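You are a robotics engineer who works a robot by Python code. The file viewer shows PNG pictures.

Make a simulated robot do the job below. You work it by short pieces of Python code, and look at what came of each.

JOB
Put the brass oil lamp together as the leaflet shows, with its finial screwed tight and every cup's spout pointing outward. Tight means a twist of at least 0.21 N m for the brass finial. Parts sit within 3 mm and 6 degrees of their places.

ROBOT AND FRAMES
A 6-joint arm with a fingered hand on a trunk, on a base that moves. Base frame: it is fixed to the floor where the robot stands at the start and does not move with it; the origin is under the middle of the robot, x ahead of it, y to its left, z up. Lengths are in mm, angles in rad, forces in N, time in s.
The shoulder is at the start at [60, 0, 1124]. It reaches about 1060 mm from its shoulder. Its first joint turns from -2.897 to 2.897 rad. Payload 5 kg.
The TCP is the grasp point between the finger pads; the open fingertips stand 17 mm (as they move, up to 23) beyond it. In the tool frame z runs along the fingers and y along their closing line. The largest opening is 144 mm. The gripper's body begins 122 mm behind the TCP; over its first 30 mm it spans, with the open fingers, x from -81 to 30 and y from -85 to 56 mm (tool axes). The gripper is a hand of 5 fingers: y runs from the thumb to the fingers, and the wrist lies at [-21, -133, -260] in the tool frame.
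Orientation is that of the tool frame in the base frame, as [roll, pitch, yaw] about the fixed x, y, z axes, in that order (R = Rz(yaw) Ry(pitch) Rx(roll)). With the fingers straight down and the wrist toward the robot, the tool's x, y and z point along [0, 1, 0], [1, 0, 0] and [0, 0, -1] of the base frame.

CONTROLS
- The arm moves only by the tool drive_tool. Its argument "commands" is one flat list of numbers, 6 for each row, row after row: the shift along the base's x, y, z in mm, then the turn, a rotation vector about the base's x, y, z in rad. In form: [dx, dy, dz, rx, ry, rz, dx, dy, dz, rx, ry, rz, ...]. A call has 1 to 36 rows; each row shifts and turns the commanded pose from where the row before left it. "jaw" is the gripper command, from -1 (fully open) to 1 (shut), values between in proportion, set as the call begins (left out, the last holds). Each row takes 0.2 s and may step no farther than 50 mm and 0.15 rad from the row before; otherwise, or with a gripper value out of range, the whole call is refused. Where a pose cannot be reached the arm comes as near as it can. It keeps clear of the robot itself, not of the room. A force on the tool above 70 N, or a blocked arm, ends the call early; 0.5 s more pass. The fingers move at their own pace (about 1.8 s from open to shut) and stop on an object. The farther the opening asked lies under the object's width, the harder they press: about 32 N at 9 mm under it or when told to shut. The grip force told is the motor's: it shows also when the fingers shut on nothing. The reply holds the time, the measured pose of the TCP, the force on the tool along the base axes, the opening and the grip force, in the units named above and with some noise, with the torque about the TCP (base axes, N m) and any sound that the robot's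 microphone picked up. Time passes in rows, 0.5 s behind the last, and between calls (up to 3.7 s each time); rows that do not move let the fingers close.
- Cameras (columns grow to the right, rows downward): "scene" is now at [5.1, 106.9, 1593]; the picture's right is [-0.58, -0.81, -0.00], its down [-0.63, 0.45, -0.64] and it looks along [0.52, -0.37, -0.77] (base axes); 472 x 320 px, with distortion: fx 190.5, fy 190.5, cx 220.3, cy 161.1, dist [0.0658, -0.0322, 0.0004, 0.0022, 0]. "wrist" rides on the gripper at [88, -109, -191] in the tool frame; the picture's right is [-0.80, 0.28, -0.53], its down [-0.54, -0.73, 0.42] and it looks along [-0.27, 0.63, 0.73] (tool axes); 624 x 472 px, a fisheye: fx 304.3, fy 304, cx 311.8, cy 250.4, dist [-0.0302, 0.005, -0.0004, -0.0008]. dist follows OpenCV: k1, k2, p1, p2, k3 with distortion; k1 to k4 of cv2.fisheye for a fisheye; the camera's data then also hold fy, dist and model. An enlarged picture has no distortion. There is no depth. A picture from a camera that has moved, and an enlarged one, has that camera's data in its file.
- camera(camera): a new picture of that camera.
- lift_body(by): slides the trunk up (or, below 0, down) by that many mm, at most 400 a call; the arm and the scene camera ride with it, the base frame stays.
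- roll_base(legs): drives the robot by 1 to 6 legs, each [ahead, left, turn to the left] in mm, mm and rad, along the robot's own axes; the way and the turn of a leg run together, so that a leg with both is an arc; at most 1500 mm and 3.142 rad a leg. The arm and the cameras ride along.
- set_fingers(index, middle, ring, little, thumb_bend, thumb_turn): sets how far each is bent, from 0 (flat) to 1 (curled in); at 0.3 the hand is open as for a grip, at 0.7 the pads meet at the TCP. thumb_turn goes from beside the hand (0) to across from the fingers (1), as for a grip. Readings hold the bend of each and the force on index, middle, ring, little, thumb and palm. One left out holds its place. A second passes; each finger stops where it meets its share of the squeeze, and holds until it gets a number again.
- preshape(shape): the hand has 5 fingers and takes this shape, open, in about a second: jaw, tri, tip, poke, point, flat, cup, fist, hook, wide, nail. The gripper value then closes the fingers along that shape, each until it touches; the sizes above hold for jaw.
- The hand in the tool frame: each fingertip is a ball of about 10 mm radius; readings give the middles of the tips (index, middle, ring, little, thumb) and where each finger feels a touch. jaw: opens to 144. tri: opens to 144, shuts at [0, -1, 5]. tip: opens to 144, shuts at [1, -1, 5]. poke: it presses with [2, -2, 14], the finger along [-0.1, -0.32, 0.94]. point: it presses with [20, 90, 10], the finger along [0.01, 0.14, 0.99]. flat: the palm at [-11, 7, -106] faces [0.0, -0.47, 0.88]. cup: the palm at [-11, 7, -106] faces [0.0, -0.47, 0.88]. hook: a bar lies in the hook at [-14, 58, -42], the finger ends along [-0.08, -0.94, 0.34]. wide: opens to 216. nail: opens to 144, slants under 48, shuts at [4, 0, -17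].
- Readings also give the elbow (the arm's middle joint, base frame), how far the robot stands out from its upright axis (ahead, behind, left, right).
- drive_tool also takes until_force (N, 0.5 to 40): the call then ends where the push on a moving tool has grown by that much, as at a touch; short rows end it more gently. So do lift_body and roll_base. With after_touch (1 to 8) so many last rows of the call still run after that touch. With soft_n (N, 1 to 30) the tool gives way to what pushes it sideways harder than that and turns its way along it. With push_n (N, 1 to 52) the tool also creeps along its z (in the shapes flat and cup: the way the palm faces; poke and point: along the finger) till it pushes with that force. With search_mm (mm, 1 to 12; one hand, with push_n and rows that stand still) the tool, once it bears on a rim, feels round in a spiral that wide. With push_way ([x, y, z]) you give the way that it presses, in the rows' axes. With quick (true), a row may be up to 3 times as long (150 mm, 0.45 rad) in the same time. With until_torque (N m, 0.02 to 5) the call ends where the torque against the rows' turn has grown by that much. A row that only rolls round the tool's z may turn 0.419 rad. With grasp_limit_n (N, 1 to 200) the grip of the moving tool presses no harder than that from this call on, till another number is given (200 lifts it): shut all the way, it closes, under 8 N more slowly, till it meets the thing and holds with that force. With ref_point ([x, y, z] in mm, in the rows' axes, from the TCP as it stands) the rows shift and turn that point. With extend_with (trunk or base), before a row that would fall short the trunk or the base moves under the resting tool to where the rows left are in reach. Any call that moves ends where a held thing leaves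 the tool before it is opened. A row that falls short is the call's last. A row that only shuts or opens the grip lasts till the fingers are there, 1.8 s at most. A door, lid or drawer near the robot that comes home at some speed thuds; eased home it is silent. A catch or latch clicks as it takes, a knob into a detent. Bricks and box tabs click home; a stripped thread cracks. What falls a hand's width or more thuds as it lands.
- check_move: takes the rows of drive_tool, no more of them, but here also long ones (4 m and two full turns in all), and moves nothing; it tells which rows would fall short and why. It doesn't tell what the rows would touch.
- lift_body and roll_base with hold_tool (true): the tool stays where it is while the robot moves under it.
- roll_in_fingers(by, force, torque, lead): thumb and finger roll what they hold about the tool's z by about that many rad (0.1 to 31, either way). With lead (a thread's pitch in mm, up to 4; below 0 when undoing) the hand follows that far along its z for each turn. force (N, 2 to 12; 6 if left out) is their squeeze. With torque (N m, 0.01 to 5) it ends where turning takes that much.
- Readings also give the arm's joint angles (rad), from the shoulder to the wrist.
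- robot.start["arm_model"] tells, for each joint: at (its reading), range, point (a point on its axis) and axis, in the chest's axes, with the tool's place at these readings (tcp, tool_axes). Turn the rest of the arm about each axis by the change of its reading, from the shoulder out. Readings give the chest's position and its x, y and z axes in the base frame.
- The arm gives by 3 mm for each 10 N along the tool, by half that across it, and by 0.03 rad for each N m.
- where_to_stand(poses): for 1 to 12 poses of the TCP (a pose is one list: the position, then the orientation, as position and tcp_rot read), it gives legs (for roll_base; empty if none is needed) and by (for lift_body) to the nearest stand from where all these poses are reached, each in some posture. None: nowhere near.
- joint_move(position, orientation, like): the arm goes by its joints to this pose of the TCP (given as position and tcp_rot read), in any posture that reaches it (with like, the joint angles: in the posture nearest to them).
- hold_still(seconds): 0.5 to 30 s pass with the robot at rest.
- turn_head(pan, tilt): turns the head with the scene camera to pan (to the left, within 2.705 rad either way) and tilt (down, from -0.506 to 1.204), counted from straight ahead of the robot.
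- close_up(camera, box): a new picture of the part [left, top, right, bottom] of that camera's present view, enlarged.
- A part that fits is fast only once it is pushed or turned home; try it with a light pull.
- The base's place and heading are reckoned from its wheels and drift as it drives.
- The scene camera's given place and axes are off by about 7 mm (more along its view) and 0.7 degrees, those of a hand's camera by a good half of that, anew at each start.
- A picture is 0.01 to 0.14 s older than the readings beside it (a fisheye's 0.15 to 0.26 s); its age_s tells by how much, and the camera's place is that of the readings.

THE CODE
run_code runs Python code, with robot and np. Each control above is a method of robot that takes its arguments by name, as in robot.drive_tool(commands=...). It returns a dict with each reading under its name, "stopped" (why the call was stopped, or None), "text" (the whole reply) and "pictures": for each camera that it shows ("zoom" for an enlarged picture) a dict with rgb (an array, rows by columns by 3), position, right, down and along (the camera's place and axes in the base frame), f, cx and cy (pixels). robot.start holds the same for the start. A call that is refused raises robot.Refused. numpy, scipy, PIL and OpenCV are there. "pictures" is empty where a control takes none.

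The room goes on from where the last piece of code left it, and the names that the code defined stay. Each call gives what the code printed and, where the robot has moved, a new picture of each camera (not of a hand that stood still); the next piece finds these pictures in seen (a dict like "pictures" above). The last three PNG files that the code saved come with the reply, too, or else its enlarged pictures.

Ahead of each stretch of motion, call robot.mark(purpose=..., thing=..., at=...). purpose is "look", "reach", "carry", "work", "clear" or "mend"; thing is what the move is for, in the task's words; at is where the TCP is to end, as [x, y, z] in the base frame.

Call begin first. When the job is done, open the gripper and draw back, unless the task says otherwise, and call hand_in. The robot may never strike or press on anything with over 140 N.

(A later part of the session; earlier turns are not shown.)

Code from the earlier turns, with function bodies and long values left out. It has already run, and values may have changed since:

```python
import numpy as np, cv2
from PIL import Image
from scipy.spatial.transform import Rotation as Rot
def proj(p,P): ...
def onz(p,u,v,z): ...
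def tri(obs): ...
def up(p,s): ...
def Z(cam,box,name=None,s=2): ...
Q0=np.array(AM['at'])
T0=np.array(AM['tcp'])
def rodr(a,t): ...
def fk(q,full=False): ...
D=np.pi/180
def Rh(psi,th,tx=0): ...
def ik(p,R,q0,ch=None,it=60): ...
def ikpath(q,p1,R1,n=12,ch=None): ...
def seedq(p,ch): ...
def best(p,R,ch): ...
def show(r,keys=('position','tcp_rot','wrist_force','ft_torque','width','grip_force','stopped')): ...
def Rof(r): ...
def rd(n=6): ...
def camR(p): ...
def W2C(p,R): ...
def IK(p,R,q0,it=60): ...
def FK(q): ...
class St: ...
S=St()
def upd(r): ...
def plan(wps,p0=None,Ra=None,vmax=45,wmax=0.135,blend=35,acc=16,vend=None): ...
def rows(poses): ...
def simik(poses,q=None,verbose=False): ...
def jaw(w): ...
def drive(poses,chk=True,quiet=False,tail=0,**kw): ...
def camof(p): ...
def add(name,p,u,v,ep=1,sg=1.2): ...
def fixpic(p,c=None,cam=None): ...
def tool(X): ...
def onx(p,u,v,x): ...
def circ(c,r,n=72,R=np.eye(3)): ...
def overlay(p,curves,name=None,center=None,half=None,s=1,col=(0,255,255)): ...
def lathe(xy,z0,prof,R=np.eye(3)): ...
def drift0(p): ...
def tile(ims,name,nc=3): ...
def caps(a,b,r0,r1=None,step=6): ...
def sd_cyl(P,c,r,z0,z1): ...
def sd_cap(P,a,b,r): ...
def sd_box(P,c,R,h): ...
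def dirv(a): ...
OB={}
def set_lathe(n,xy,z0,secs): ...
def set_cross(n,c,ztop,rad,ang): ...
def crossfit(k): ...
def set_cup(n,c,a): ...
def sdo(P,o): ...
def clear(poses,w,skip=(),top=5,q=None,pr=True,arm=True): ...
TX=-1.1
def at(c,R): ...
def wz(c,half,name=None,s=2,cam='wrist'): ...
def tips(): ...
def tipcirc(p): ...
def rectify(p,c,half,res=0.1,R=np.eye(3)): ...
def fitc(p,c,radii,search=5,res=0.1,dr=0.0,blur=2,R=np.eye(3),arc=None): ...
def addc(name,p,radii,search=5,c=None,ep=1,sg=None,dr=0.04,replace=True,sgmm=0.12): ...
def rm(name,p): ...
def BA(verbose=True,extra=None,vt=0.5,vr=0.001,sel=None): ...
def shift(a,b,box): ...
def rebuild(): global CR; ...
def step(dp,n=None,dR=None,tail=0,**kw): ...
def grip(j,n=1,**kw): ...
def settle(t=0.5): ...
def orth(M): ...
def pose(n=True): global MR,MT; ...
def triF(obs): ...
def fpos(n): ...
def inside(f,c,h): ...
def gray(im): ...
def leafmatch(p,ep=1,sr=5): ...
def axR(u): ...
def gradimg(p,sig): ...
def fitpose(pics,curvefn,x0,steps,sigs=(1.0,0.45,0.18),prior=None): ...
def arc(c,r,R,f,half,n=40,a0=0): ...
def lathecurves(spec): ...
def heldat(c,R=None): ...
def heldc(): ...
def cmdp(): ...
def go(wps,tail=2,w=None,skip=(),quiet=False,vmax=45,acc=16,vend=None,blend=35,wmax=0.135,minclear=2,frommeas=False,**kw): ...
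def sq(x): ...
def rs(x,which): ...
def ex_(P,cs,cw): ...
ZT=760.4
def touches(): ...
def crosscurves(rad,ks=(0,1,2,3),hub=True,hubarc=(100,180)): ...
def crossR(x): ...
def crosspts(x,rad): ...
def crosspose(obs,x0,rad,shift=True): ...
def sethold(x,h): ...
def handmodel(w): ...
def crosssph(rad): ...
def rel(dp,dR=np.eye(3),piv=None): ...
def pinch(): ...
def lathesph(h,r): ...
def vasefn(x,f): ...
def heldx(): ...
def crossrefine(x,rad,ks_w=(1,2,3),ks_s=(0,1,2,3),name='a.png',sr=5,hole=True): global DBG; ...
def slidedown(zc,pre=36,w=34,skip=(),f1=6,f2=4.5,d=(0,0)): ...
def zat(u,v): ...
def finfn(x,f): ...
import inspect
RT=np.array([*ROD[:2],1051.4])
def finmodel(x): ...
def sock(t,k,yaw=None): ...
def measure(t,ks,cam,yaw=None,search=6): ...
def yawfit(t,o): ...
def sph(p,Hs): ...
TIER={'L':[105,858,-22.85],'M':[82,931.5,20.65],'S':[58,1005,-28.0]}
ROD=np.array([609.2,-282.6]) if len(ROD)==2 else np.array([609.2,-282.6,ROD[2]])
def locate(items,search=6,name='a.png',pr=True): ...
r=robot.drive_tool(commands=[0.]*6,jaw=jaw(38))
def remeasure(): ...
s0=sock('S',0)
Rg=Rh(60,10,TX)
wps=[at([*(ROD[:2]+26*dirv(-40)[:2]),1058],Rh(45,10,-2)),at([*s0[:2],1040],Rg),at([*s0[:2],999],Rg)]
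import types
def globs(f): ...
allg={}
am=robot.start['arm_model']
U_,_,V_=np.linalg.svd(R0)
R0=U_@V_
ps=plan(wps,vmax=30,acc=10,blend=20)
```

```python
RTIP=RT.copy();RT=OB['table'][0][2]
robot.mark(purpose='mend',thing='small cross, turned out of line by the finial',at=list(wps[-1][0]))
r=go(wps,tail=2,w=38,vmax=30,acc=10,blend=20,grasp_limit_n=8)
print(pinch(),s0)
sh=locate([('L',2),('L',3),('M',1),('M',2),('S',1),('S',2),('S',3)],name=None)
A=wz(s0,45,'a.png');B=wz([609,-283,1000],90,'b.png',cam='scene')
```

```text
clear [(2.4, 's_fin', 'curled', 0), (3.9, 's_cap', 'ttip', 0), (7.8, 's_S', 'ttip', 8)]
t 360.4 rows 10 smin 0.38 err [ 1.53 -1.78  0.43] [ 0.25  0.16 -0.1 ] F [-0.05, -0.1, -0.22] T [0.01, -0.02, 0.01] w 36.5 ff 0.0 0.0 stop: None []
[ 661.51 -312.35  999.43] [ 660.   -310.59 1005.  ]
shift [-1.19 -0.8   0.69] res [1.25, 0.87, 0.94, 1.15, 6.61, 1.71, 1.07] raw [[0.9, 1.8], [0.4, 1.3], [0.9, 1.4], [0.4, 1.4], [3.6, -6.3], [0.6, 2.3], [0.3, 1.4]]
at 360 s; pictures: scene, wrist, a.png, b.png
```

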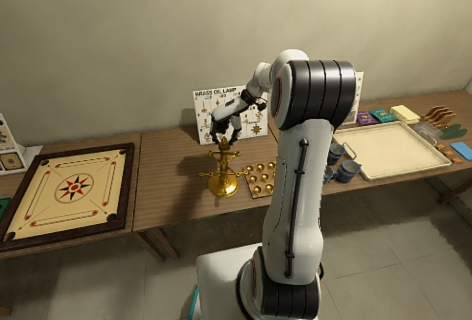

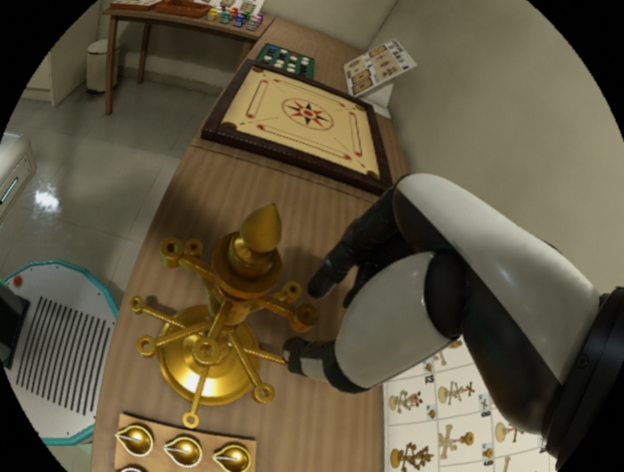

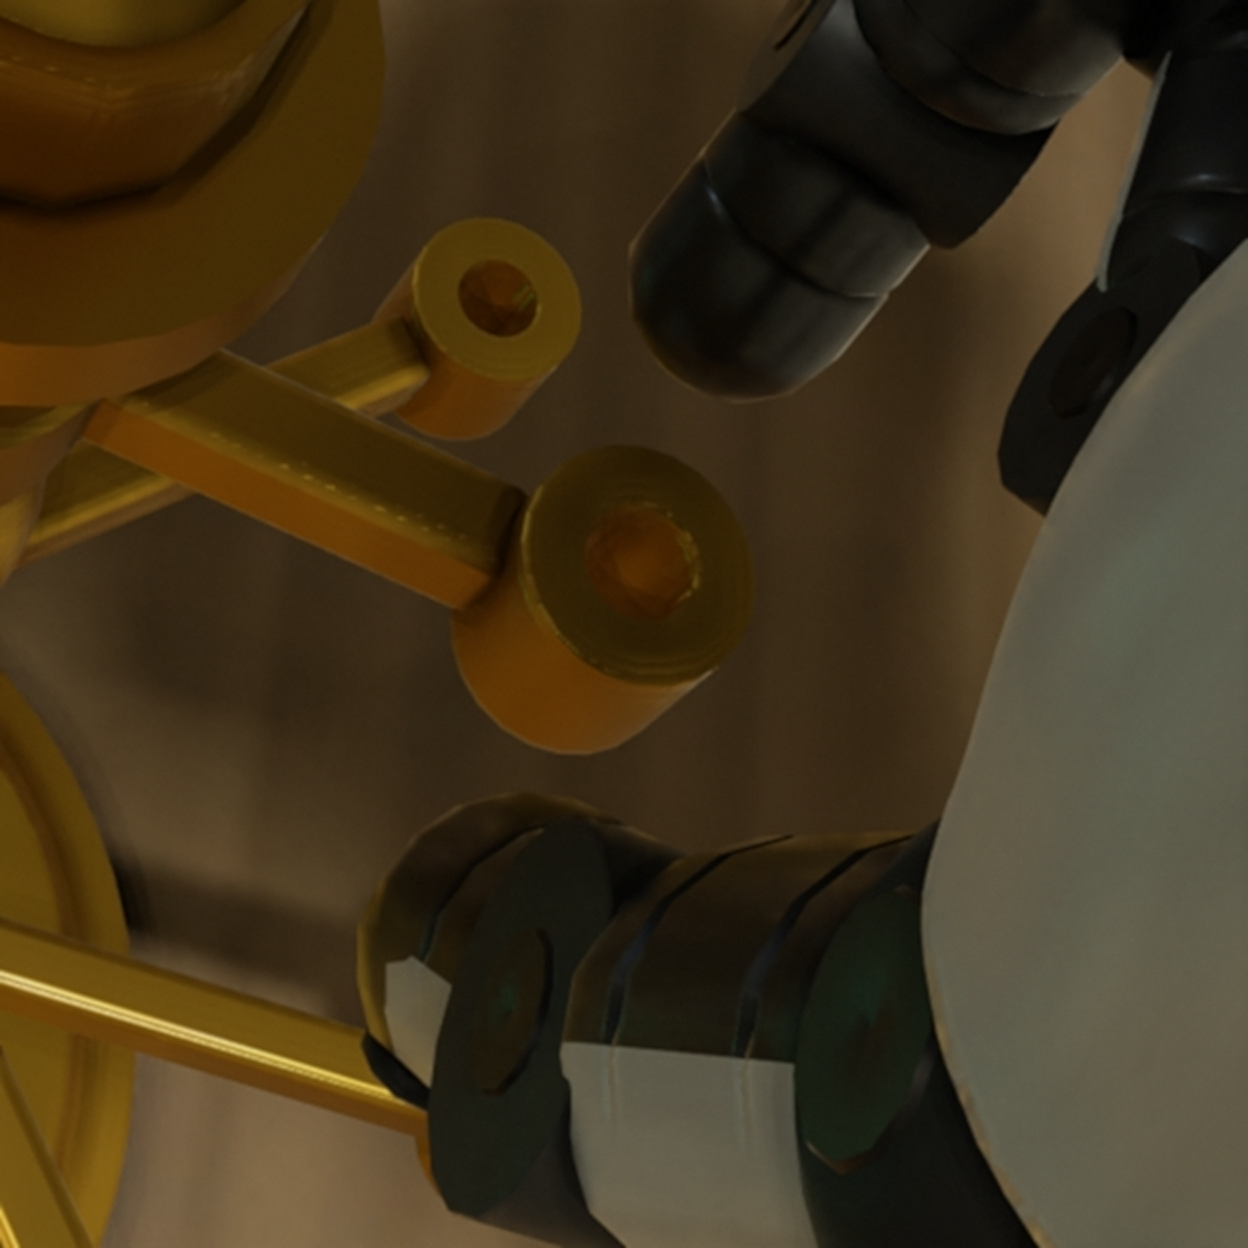

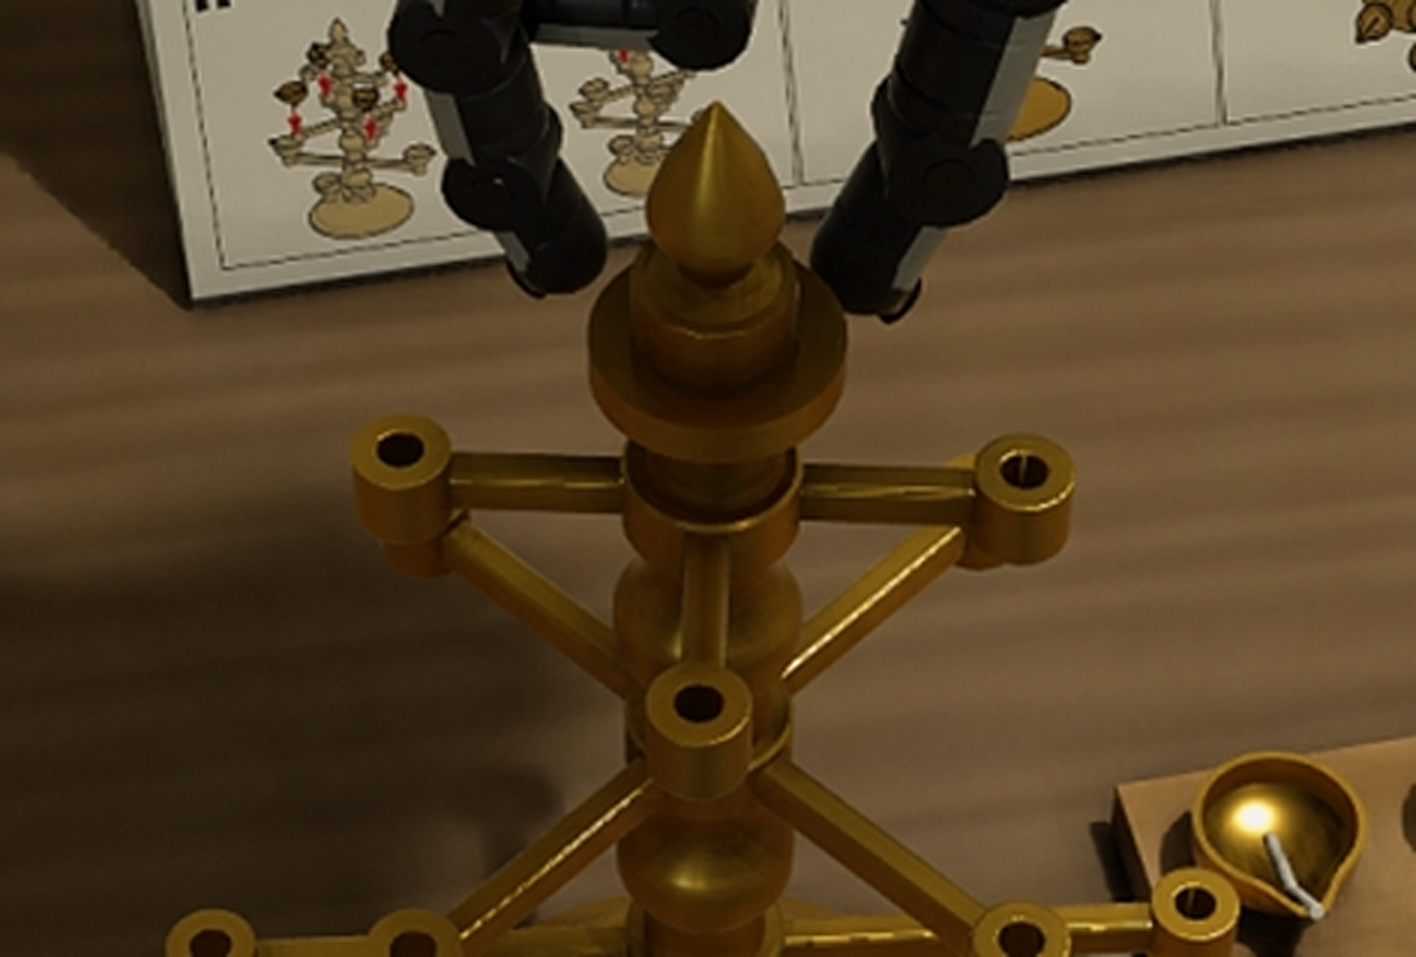

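```python
robot.mark(purpose='mend',thing='small cross, turned out of line by the finial',at=list(S.p+[2,8,0]))
r=robot.drive_tool(commands=[-0.9,3.2,0,0,0,0]);upd(r);S.sum=S.sum+[-.9,3.2,0]
r=grip(1,2,grasp_limit_n=8);print(r.get('touch'),r.get('mean force'),r['ft_torque'])
o,d=measure('S',(1,2,3),'scene');y=yawfit('S',o);print(y)
da=-23.0-y[0];dv=58*da*D*dirv(y[0]+da/2+90);print(da,dv)
r=robot.drive_tool(commands=list(np.r_[dv/5,0,0,da*D/5])*5+[0.]*12,until_force=3.5);upd(r);print(r['text'])
o,d=measure('S',(1,2,3),'scene',yaw=-25);print(yawfit('S',o))
pose();S.sum=np.zeros(3);S.offs=[S.p.copy()];S.Rc=S.R.copy()
B=wz([609,-283,1060],48,'b.png',cam='scene')
```

```text
{'position': [661.6, -309.2, 1004.9], 'tcp_rot': [3.12, -0.177, 2.615], 'wrist_force': [0.2, -0.8, 0.9], 'ft_torque': [0.0, 0.01, 0.01], 'width': 12.2, 'grip_force': 8.2, 'stopped': None}
  tips [1.8, 13.5, 5.8] [0.0, -22.1, 3.8] ff [8.5, 0.0, 0.0, 0.1, 8.8, 0.0]
[[2.8, 6.2, 5.9], None, None, None, [0.8, -13.4, 5.5]] [-0.04, -0.25, -0.09] [0.0, 0.01, 0.01]
(np.float64(-28.16), array([ 609.4, -283.1]), np.float64(0.11))
5.16 [2.26 4.71 0.  ]
time_s: 364.3
position: [663.1, -306.3, 1003.3]
tcp_rot: [3.126, -0.175, 2.683]
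wrist_force: [-1.2, -1.9, 0.7]
ft_torque: [-0.05, 0.07, 0.03]
width: 11.8
grip_force: 7.7
shape: tip
bend: [0.68, 1.0, 1.0, 1.0, 0.64, 1.0]
finger forces: [7.3, 0.1, 0.1, 0.0, 9.8, 0.0]
fingertips: [[1.7, 11.5, 6.4], [-12.2, -2.9, -83.9], [-36.4, -5.9, -92.9], [-51.4, -8.2, -100.1], [-0.1, -23.0, 4.5]]
touch: [[1.0, 4.9, 6.2], -, -, -, [2.5, -14.1, 4.5]]
joint angles: [0.234, 0.504, 0.0, 1.559, 0.202, 1.599, -2.265]
elbow: [325.5, -278.4, 1416.2]
joints allow a turn about the tool's z of: [1.222, -0.524]
trunk travel left (down, up): [-533.0, 57.0]
robot x, y, heading: [84.1, -165.5, -0.252]
stands out: [706.0, 319.0, 319.0, 319.0]
chest position: [86.5, -168.8, 1122.6]
chest axes: [[0.9675, -0.2528, -0.0012], [0.2528, 0.9675, 0.0], [0.0011, -0.0003, 1.0]]
head pan, tilt: [-0.201, 0.881]
stopped in row 5: the force on the tool changed by as much as was asked; the commanded pose now lies on the row's line, as far along as the tool got
(np.float64(-26.81), array([ 609.5, -283. ]), np.float64(0.15))
at 364 s; pictures: scene, wrist, b.png
```

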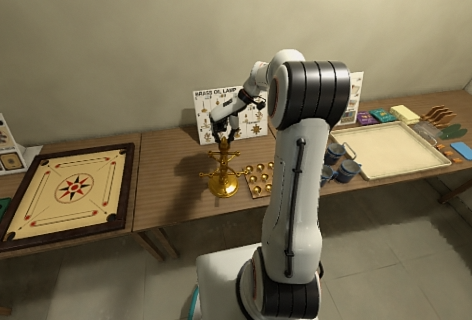

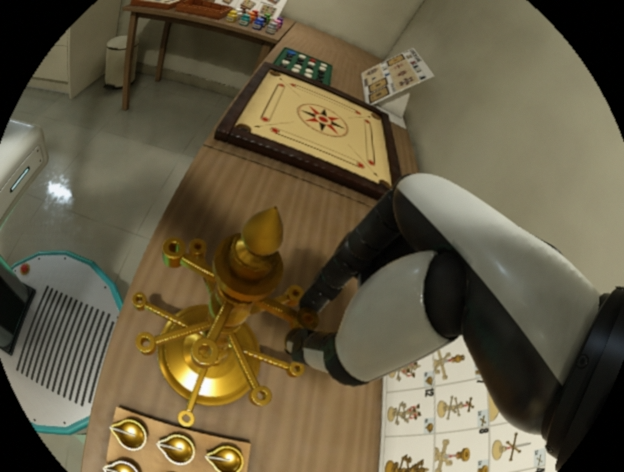

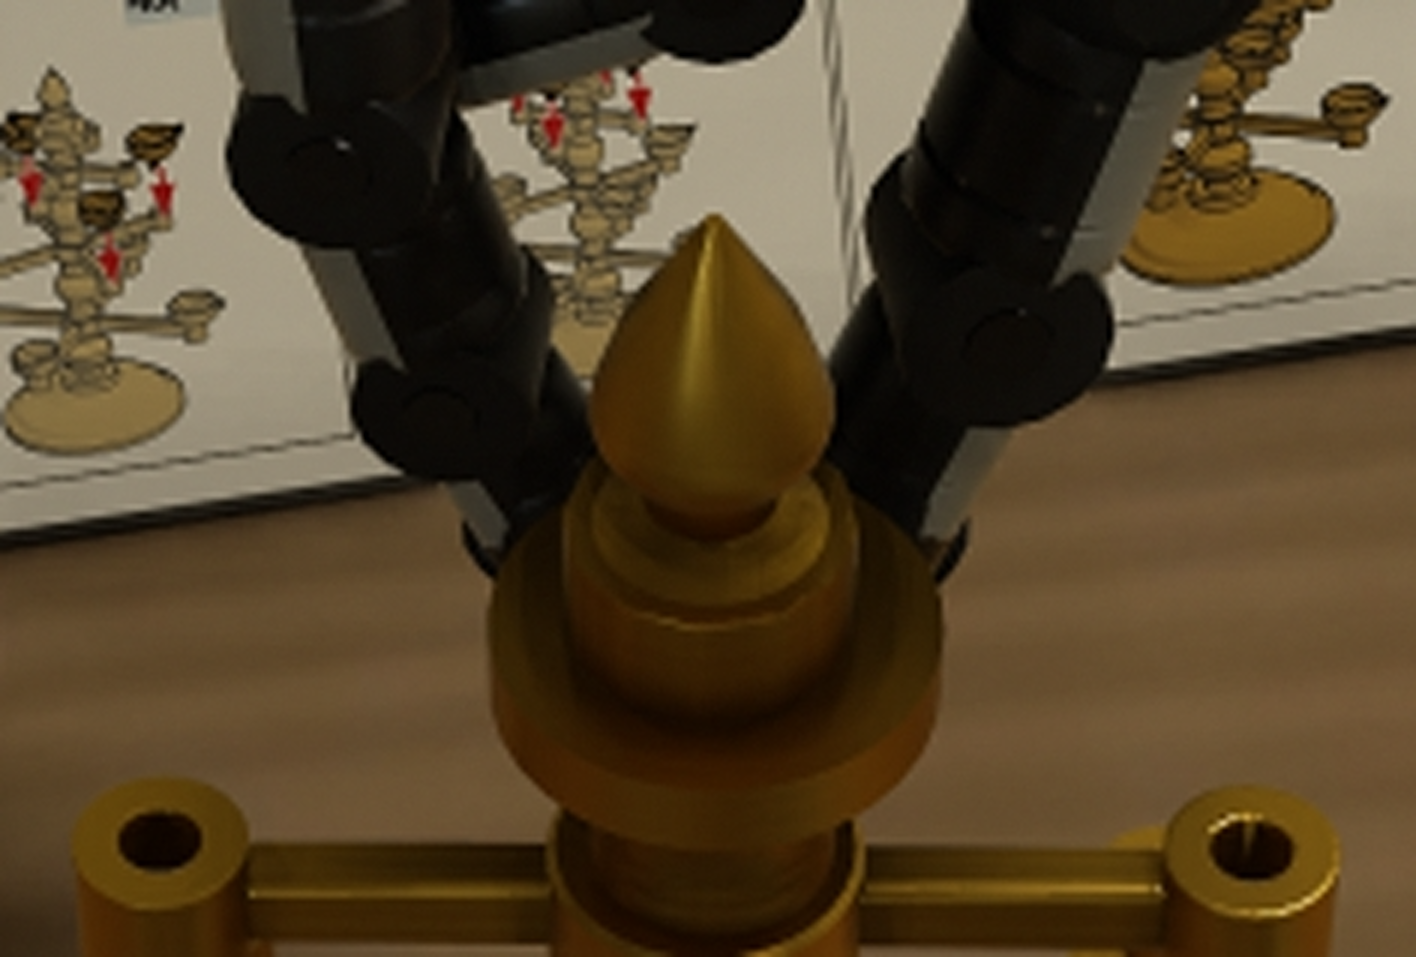

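```python
def finyaw(pic,name=None):
    f=fixpic(pic);best=None
    def fn(x,f):
        c=np.array([ROD[0]+x[0],ROD[1]+x[1],1054.0]);az=np.degrees(np.arctan2(*(f['position']-c)[[1,0]]));out=[]
        for k in range(12):
            a=x[2]+30*k
            if abs((a+15-az+180)%360-180)<100:
                t=np.linspace(.08,.92,12)[:,None];out.append(c+14.6*((1-t)*dirv(a)+t*dirv(a+30)))
        return out
    res=[]
    for a0 in (0,7.5,15,22.5):
        x,s=fitpose([pic],fn,[0,0,a0],[.5,.5,3],sigs=(.5,.25));res.append((round(s/len(fn(x,f)),2),x.round(2)))
    print(res);x=max(res,key=lambda e:e[0])[1]
    if name: overlay(pic,fn(x,f),name,center=np.array([*ROD[:2],1054.]),half=22,s=700)
    return x
Bf0=wz([609,-283,1052],20,cam='scene');Af0=wz([609,-283,1052],25)
finyaw(Bf0,'b.png');finyaw(Af0,'a.png');
for t in 'LM':
    o,d=measure(t,(1,2,3) if t!='M' else (1,2),'scene');print(t,yawfit(t,o))
```

```text
[(np.float64(11.76), array([  2.18,   1.06, -14.47])), (np.float64(11.57), array([ 0.67, -0.01,  7.98])), (np.float64(11.57), array([ 0.67, -0.03,  7.99])), (np.float64(11.57), array([ 0.66, -0.02,  7.97]))]
[(np.float64(13.86), array([ 0.42,  0.04, -2.82])), (np.float64(12.7), array([-0.14,  0.52, -1.77])), (np.float64(13.86), array([ 0.42,  0.03, 27.1 ])), (np.float64(13.86), array([ 0.42,  0.04, 27.06]))]
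L (np.float64(-22.51), array([ 609. , -282.6]), np.float64(0.12))
M (np.float64(21.06), array([ 609.2, -283.2]), np.float64(0.1))
at 364 s; pictures: b.png, a.png
```

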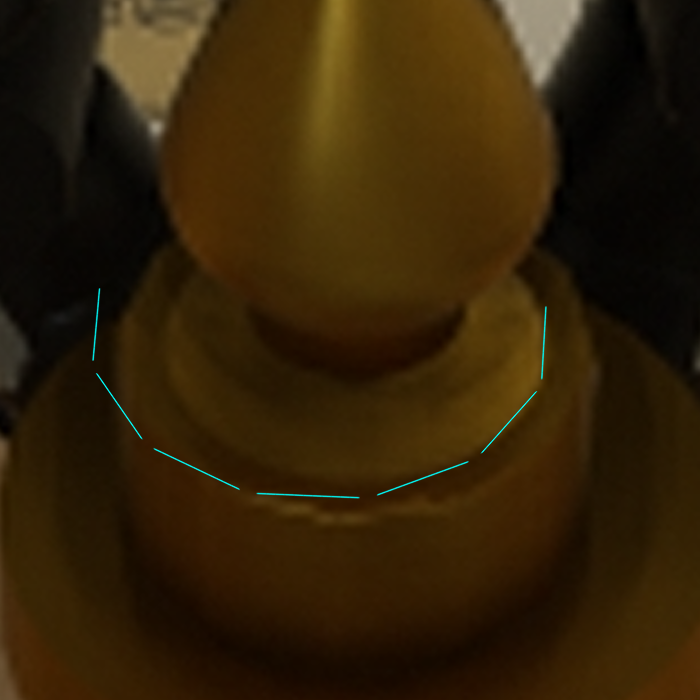

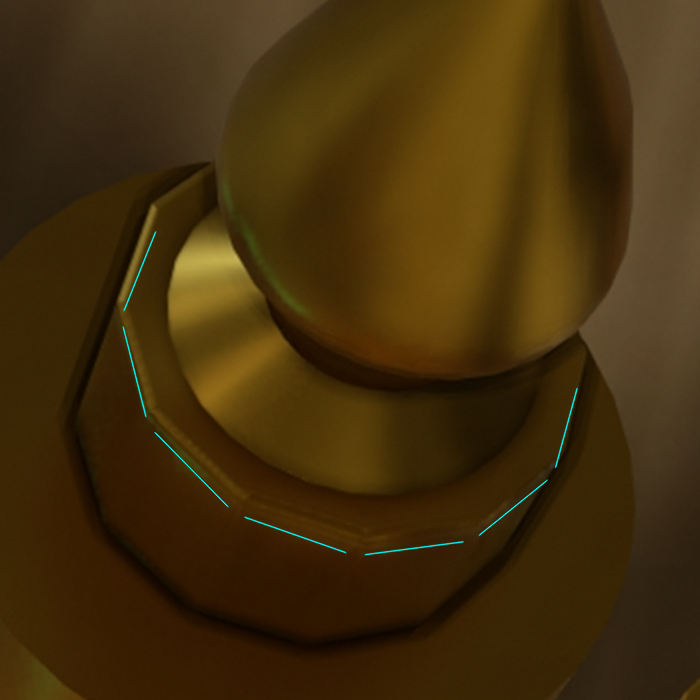

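```python
def finverts(pic):
    f=fixpic(pic)
    def fn(x,f):
        out=[]
        c=np.array([ROD[0]+x[0],ROD[1]+x[1],1040.7]);az=np.degrees(np.arctan2(*(f['position']-c)[[1,0]]))
        for k in range(12):
            a=x[2]+30*k
            if abs((a0+30*k+15-az+180)%360-180)<70:
                t=np.linspace(.05,.95,14)[:,None];out.append(c+x[3]*((1-t)*dirv(a)+t*dirv(a+30)))
        return out
    res=[]
    for a0 in (-7,0,7,15):
        x,s=fitpose([pic],fn,[0,0,a0,15],[.4,.4,3,.2],sigs=(.4,.2),prior=lambda x:50*(x[3]-15)**2);res.append((round(s/len(fn(x,f)),2),x.round(2).tolist()))
    return res
print(finverts(Af0))
o,d=measure('S',(1,2,3),'scene',yaw=-26);y=yawfit('S',o);print(y)
da=-22.6-y[0];dv=58*da*D*dirv(y[0]+da/2+90);n=26;print(da,dv)
r=robot.drive_tool(commands=list(np.r_[dv/n,0,0,da*D/n])*n+[0.]*12,until_force=2.2);upd(r);print(r['stopped'],r['wrist_force'],r.get('mean force'),r['finger forces'])
pose();S.sum=np.zeros(3);S.offs=[S.p.copy()];S.Rc=S.R.copy()
TIER['S'][2]=-24;remeasure()
Af1=wz([609,-283,1052],25,'a.png');print(finverts(Af1))
```

```text
[(np.float64(17.19), [0.28, 0.11, 0.08, 15.13]), (np.float64(17.19), [0.28, 0.11, -0.1, 15.12]), (np.float64(17.83), [0.02, 0.29, -0.09, 15.0]), (np.float64(17.37), [0.55, -0.0, 29.23, 14.95])]
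(np.float64(-26.82), array([ 609.5, -283. ]), np.float64(0.14))
4.219999999999999 [1.79 3.88 0.  ]
stopped in row 11: the force on the tool changed by as much as was asked; the commanded pose now lies on the row's line, as far along as the tool got [-0.4, -2.4, -0.2] None [7.1, 0.1, 0.0, 0.0, 9.3, 0.1]
L (np.float64(-22.41), array([ 608.9, -282.6]), np.float64(0.11))
M (np.float64(21.28), array([ 609.2, -283.1]), np.float64(0.09))
S (np.float64(-26.61), array([ 609.4, -283. ]), np.float64(0.18))
[(np.float64(17.26), [0.2, 0.27, -0.24, 14.98]), (np.float64(17.26), [0.2, 0.27, -0.25, 14.98]), (np.float64(16.93), [0.12, 0.34, -0.26, 14.94]), (np.float64(17.26), [0.2, 0.28, 29.84, 14.98])]
at 367 s; pictures: scene, wrist, a.png
```

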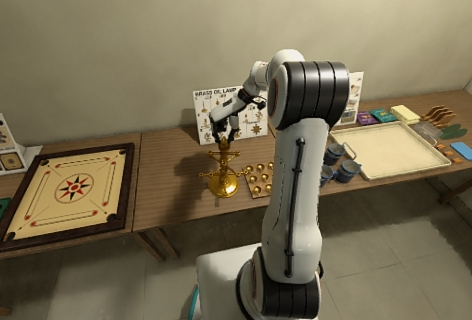

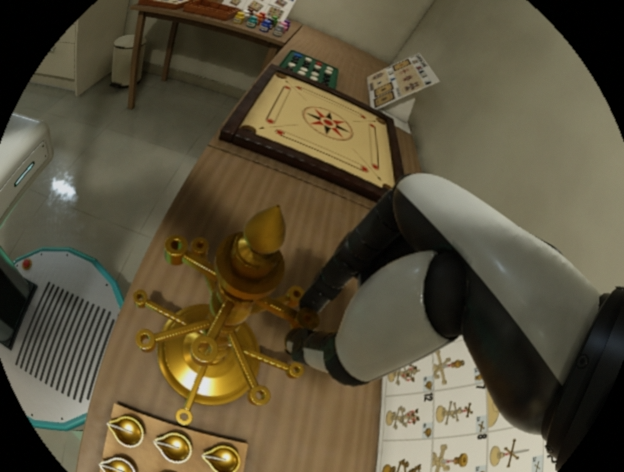

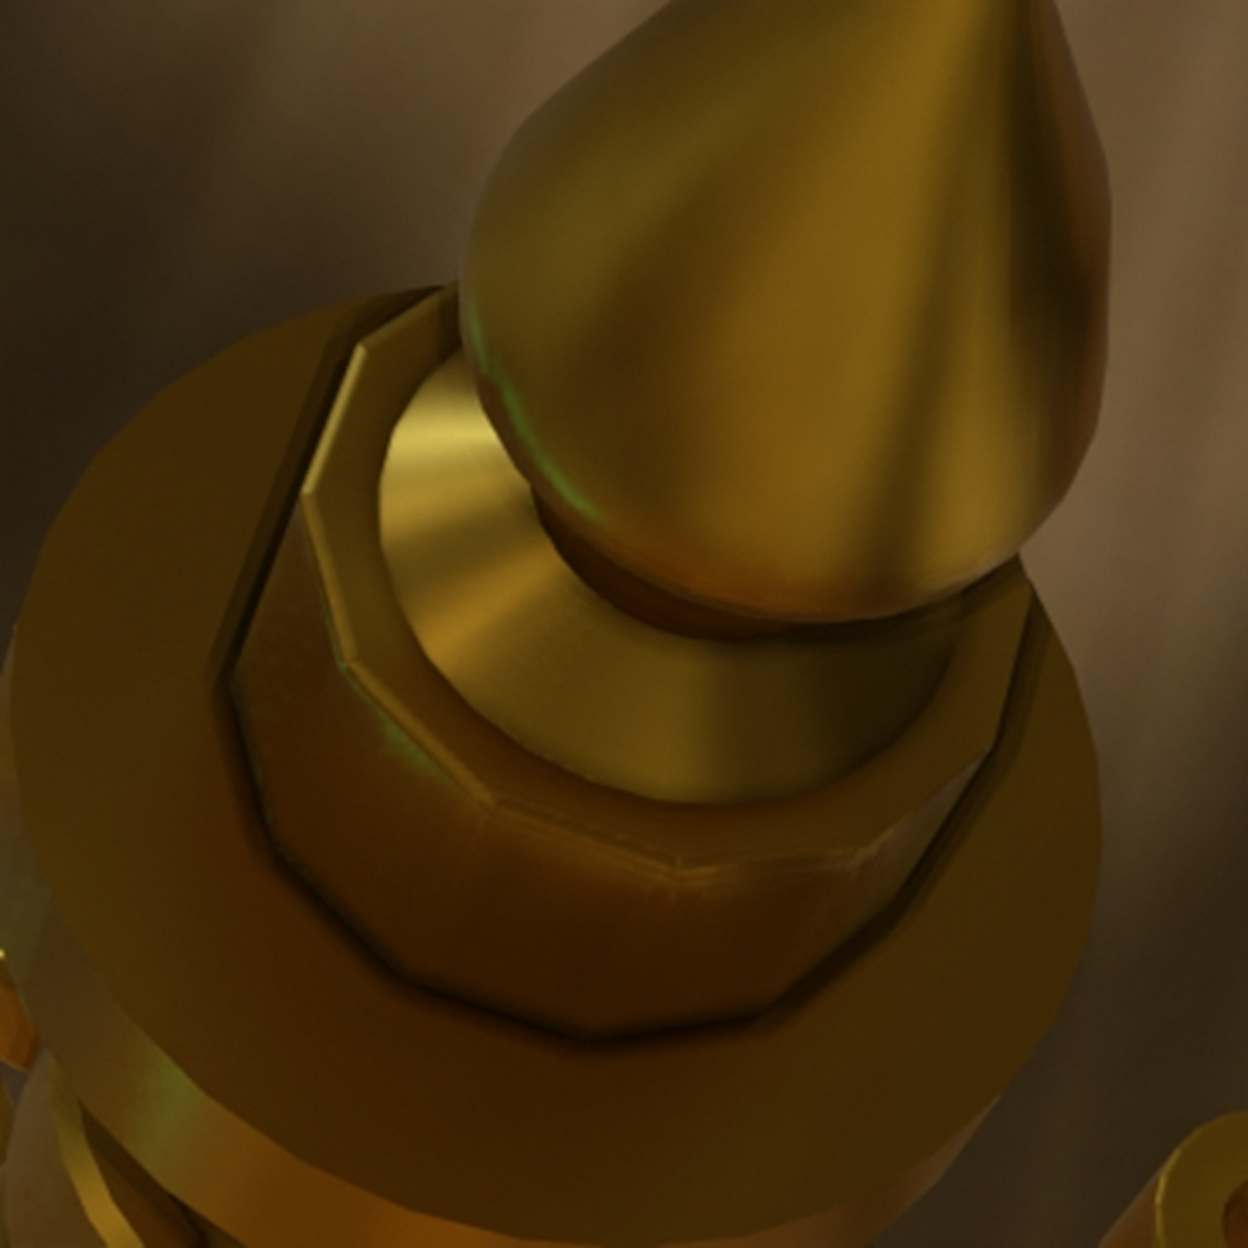

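```python
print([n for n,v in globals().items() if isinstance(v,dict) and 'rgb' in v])
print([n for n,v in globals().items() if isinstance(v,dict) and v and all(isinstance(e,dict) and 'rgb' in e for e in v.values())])
FP=[]
for a in (150,190,230,270,310):
    FP.append((a,wz([*(ROD[:2]+70*dirv(a)[:2]),ZT+5],34)))
tile([cv2.resize(p['rgb'],(600,600)) for a,p in FP],'a.png',3);
Image.fromarray(FP[2][1]['rgb']).save('b.png');print(FP[2][1]['f'],FP[2][1]['position'])
```

```text
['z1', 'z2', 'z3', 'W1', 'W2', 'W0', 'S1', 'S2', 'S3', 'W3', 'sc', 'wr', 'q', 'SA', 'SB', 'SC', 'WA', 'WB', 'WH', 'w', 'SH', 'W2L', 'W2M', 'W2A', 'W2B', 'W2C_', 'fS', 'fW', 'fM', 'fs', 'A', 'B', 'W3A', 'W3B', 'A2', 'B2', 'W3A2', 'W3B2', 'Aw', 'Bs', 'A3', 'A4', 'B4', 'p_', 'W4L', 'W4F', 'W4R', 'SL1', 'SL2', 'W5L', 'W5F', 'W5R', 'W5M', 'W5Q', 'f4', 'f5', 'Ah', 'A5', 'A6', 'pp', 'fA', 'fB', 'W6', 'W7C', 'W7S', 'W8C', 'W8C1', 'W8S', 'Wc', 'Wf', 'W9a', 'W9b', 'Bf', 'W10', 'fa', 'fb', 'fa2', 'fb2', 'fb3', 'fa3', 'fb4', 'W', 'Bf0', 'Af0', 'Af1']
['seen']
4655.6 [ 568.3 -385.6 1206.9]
at 367 s; pictures: a.png, b.png
```

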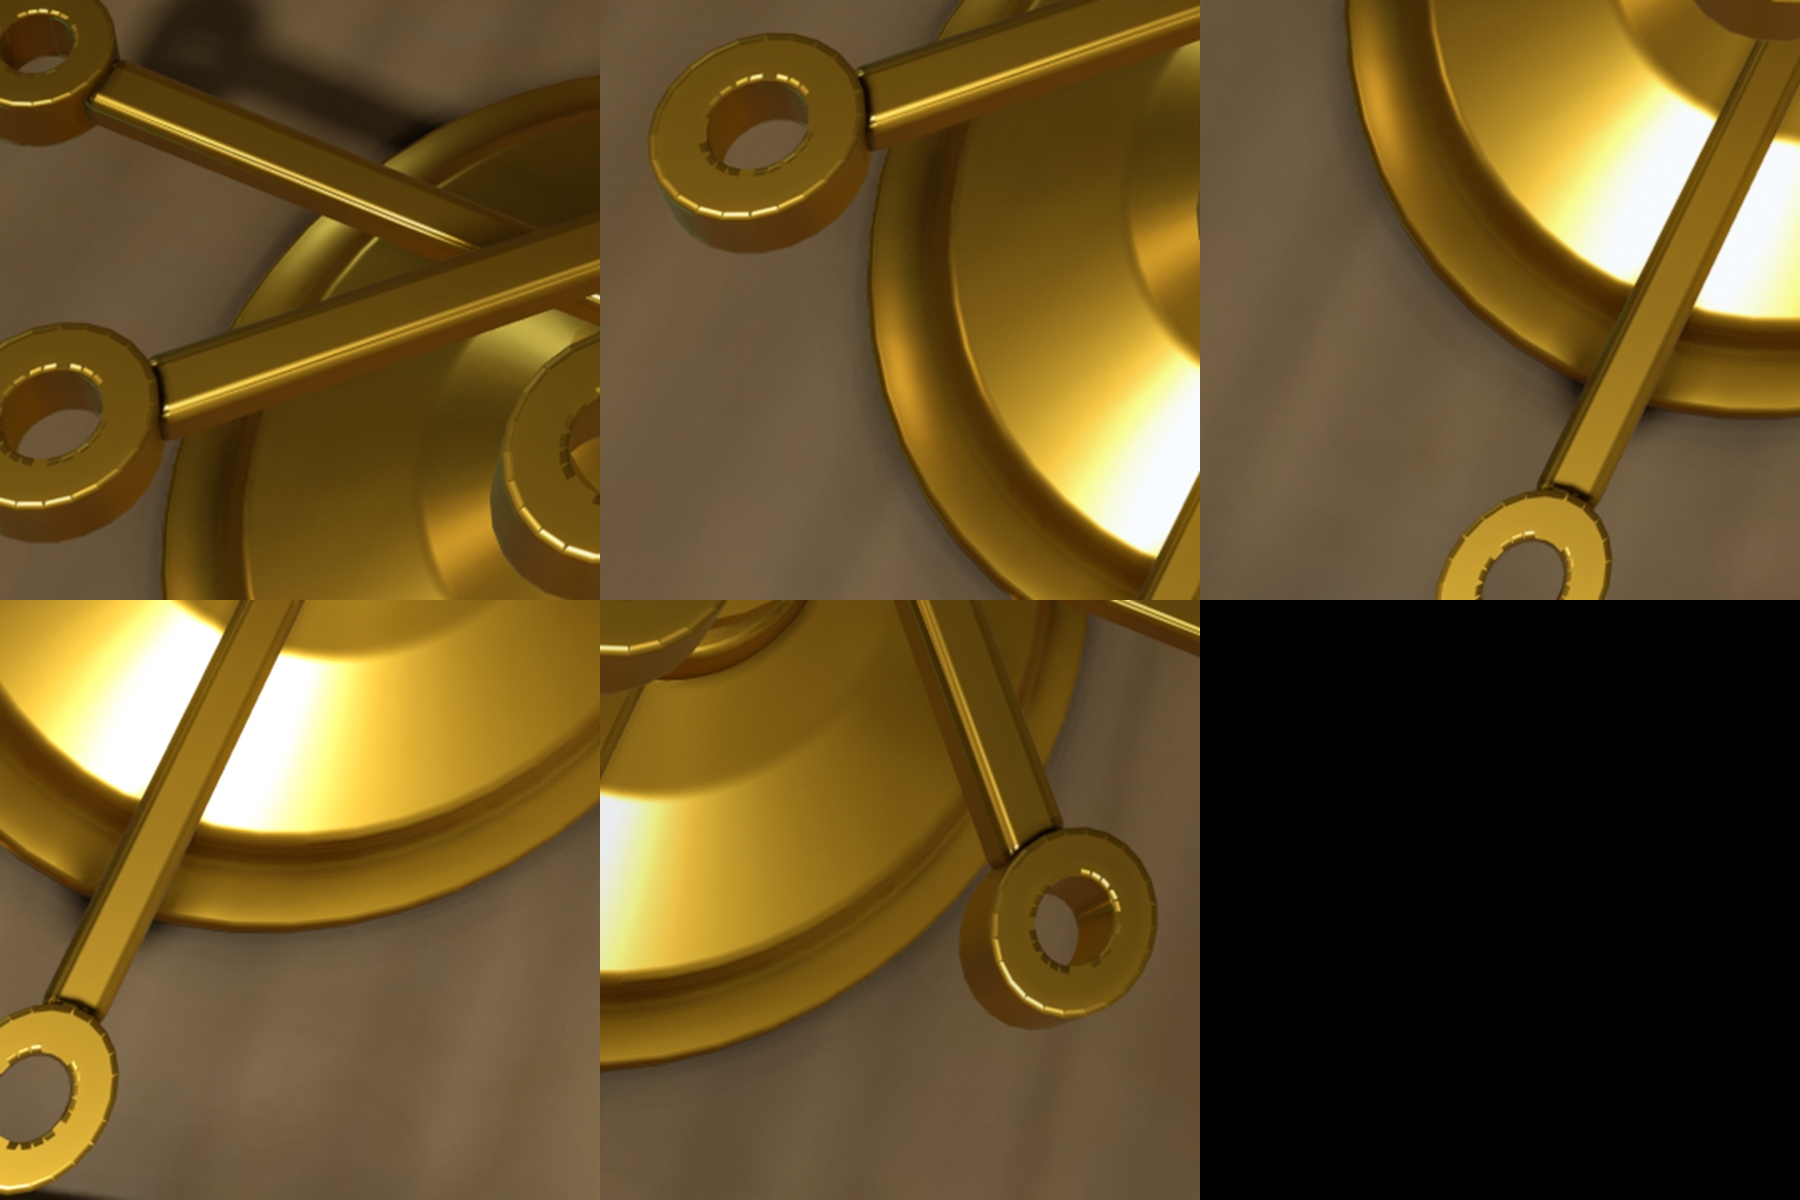

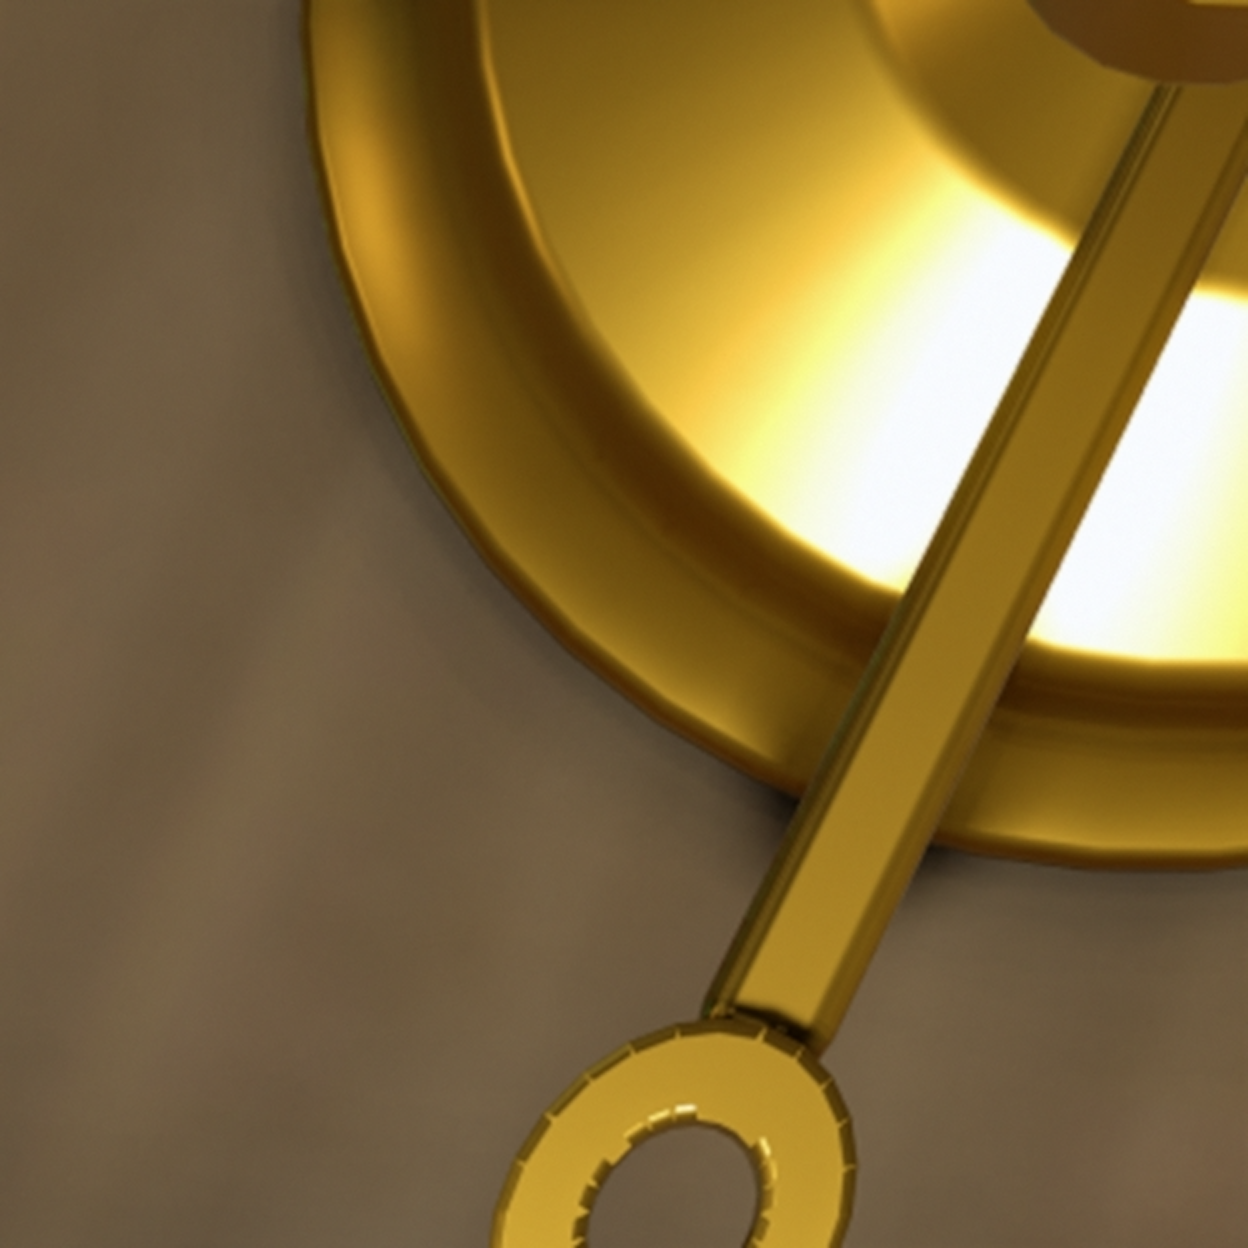

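```python
def unwrap(p,c,z,a0,a1,r0=55,r1=80,da=0.1,dr=0.05):
    f=fixpic(p);a=np.arange(a0,a1,da)*D;r_=np.arange(r0,r1,dr)
    P=np.stack([c[0]+r_[:,None]*np.cos(a),c[1]+r_[:,None]*np.sin(a),np.full((len(r_),len(a)),z)],-1)
    uv=proj(f,P.reshape(-1,3)).reshape(len(r_),len(a),2).astype(np.float32)
    return cv2.remap(f['rgb'],uv[...,0],uv[...,1],cv2.INTER_CUBIC),a/D,r_
def facet(p,c,z,a0,a1,rr,Ns=(32,36,40,48,56,64),hw=1.5):
    im,a,r_=unwrap(p,c,z,a0,a1,rr-6,rr+6)
    g=cv2.GaussianBlur(np.log(im.astype(np.float32)+10),(0,0),sigmaX=3,sigmaY=3)
    gr=np.linalg.norm(np.gradient(g,axis=0),axis=-1)
    i=gr.argmax(0);co=np.polyfit(a,r_[i],2)
    for _ in range(3):
        ok=np.abs(r_[i]-np.polyval(co,a))<max(.5,2*np.median(np.abs(r_[i]-np.polyval(co,a))));co=np.polyfit(a[ok],r_[i][ok],2)
    m=np.abs(r_[:,None]-np.polyval(co,a)[None])<0.5;w_=(gr*m)**4;e=(w_*r_[:,None]).sum(0)/w_.sum(0)
    out=[]
    for N in Ns:
        Xm=np.c_[np.cos(N*a*D),np.sin(N*a*D),np.vander((a-a.mean())/30,4)];so=np.linalg.lstsq(Xm,e,rcond=None)[0]
        out.append((N,round(float(np.hypot(*so[:2])),3),round(float(np.degrees(np.arctan2(so[1],so[0]))/N%(360/N)),2)))
    return round(float(e.mean()),2),out
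for p,a0,a1 in ((FP[1][1],172,218),(FP[2][1],200,240),(FP[3][1],255,295)):
    print(facet(p,ROD,ZT+4,a0,a1,75))
for n in ('W4F','W4R','W5F','W5R','W5Q','W5L','W4L','W6','W3','W'):
    p=globals()[n];print(n,p['rgb'].shape,round(p['f']),np.round(p['position']),proj(fixpic(p),[[*ROD[:2],ZT],[*ROD[:2],1051]]).round())
tile([cv2.resize(globals()[n]['rgb'],(600,600)) for n in ('W4F','W4R','W5F','W5R','W5Q','W6')],'a.png',3);
```

```text
(77.27, [(32, 0.021, 9.83), (36, 0.017, 1.48), (40, 0.002, 2.18), (48, 0.011, 2.99), (56, 0.031, 2.42), (64, 0.007, 2.27)])
(76.72, [(32, 0.085, 0.38), (36, 0.036, 0.55), (40, 0.067, 4.44), (48, 0.052, 5.89), (56, 0.026, 1.34), (64, 0.017, 4.18)])
(76.98, [(32, 0.023, 3.44), (36, 0.018, 3.73), (40, 0.007, 6.28), (48, 0.008, 2.81), (56, 0.04, 3.59), (64, 0.006, 3.66)])
W4F (1248, 1248, 3) 2077 [ 542. -389. 1301.] [[-818.   98.]
 [-866. -451.]]
W4R (1248, 1248, 3) 4656 [ 542. -389. 1301.] [[ 701. 1809.]
 [ 592.  576.]]
W5F (1248, 1248, 3) 539 [ 516. -347. 1031.] [[  80. 1335.]
 [ 328.  290.]]
W5R (1248, 1248, 3) 1854 [ 516. -347. 1031.] [[ -10. 2872.]
 [ 844. -720.]]
W5Q (1248, 1248, 3) 1847 [ 516. -347. 1031.] [[  392.  1414.]
 [ 1243. -2165.]]
W5L (1248, 1248, 3) 2017 [ 516. -347. 1031.] [[ 1249.  1844.]
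 [ 2178. -2063.]]
W4L (1248, 1248, 3) 3111 [ 542. -389. 1301.] [[1171. 1967.]
 [1098. 1143.]]
W6 (1248, 1248, 3) 1525 [ 704. -404. 1027.] [[-202. 2499.]
 [5756.  747.]]
W3 (1248, 1248, 3) 3125 [-176. -361. 1268.] [[ 118. 1271.]
 [ 757.  163.]]
W (1248, 1248, 3) 1155 [ 480. -228. 1260.] [[ 632.  512.]
 [1005.  342.]]
at 367 s; pictures: a.png
```

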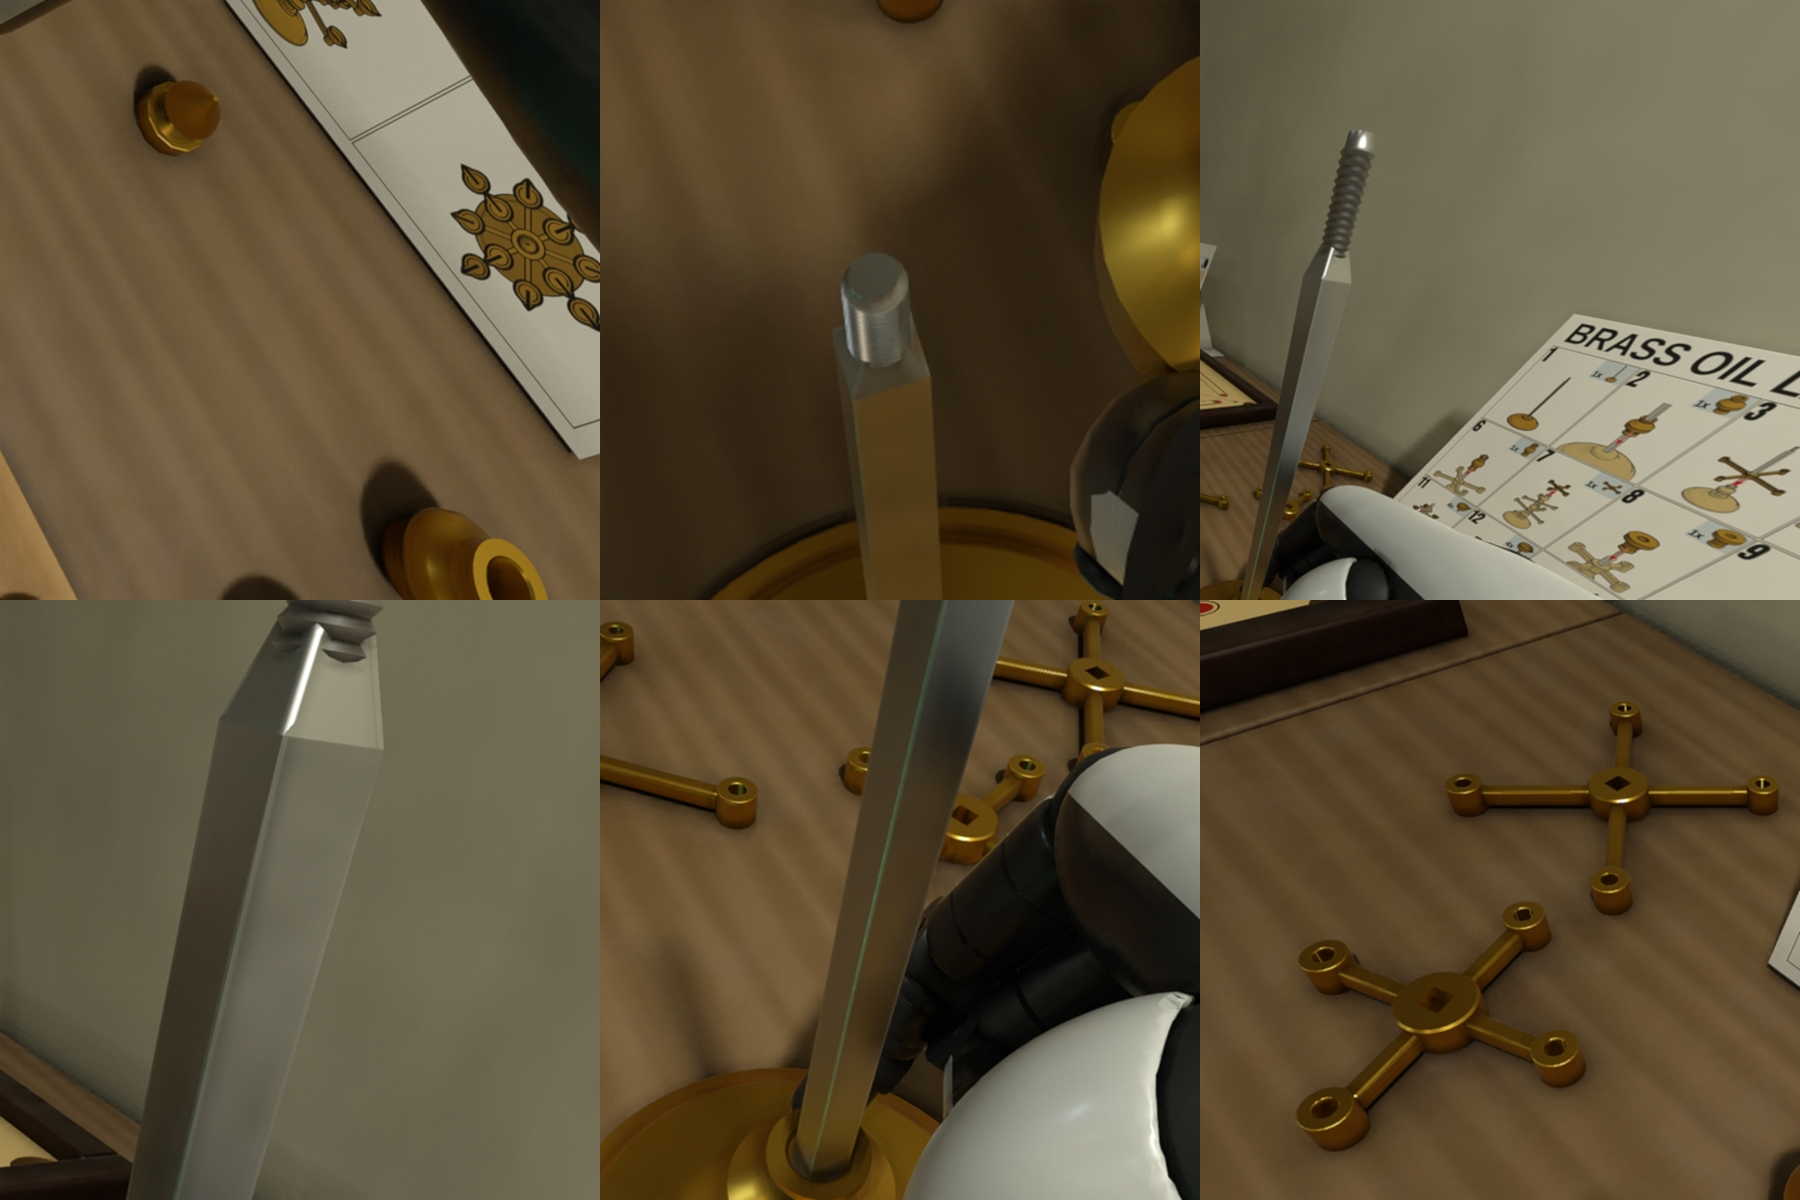

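```python
rowsI=[]
for p,a0,a1 in ((FP[1][1],165,225),(FP[2][1],195,255),(FP[3][1],245,305),(FP[4][1],275,335)):
    im,a,r_=unwrap(p,ROD,ZT+4,a0,a1,71,80,0.04,0.03)
    im=np.ascontiguousarray(np.clip(im.astype(float)*1.6,0,255).astype(np.uint8))
    for t_ in range(a0,a1,5): cv2.putText(im,str(t_),(int((t_-a0)/.04),290),0,.5,(0,255,255));cv2.line(im,(int((t_-a0)/.04),275),(int((t_-a0)/.04),300),(0,255,255))
    rowsI.append(im[:300,:1500])
Image.fromarray(np.vstack(rowsI)).save('a.png')
```

```text
at 367 s; pictures: a.png
```

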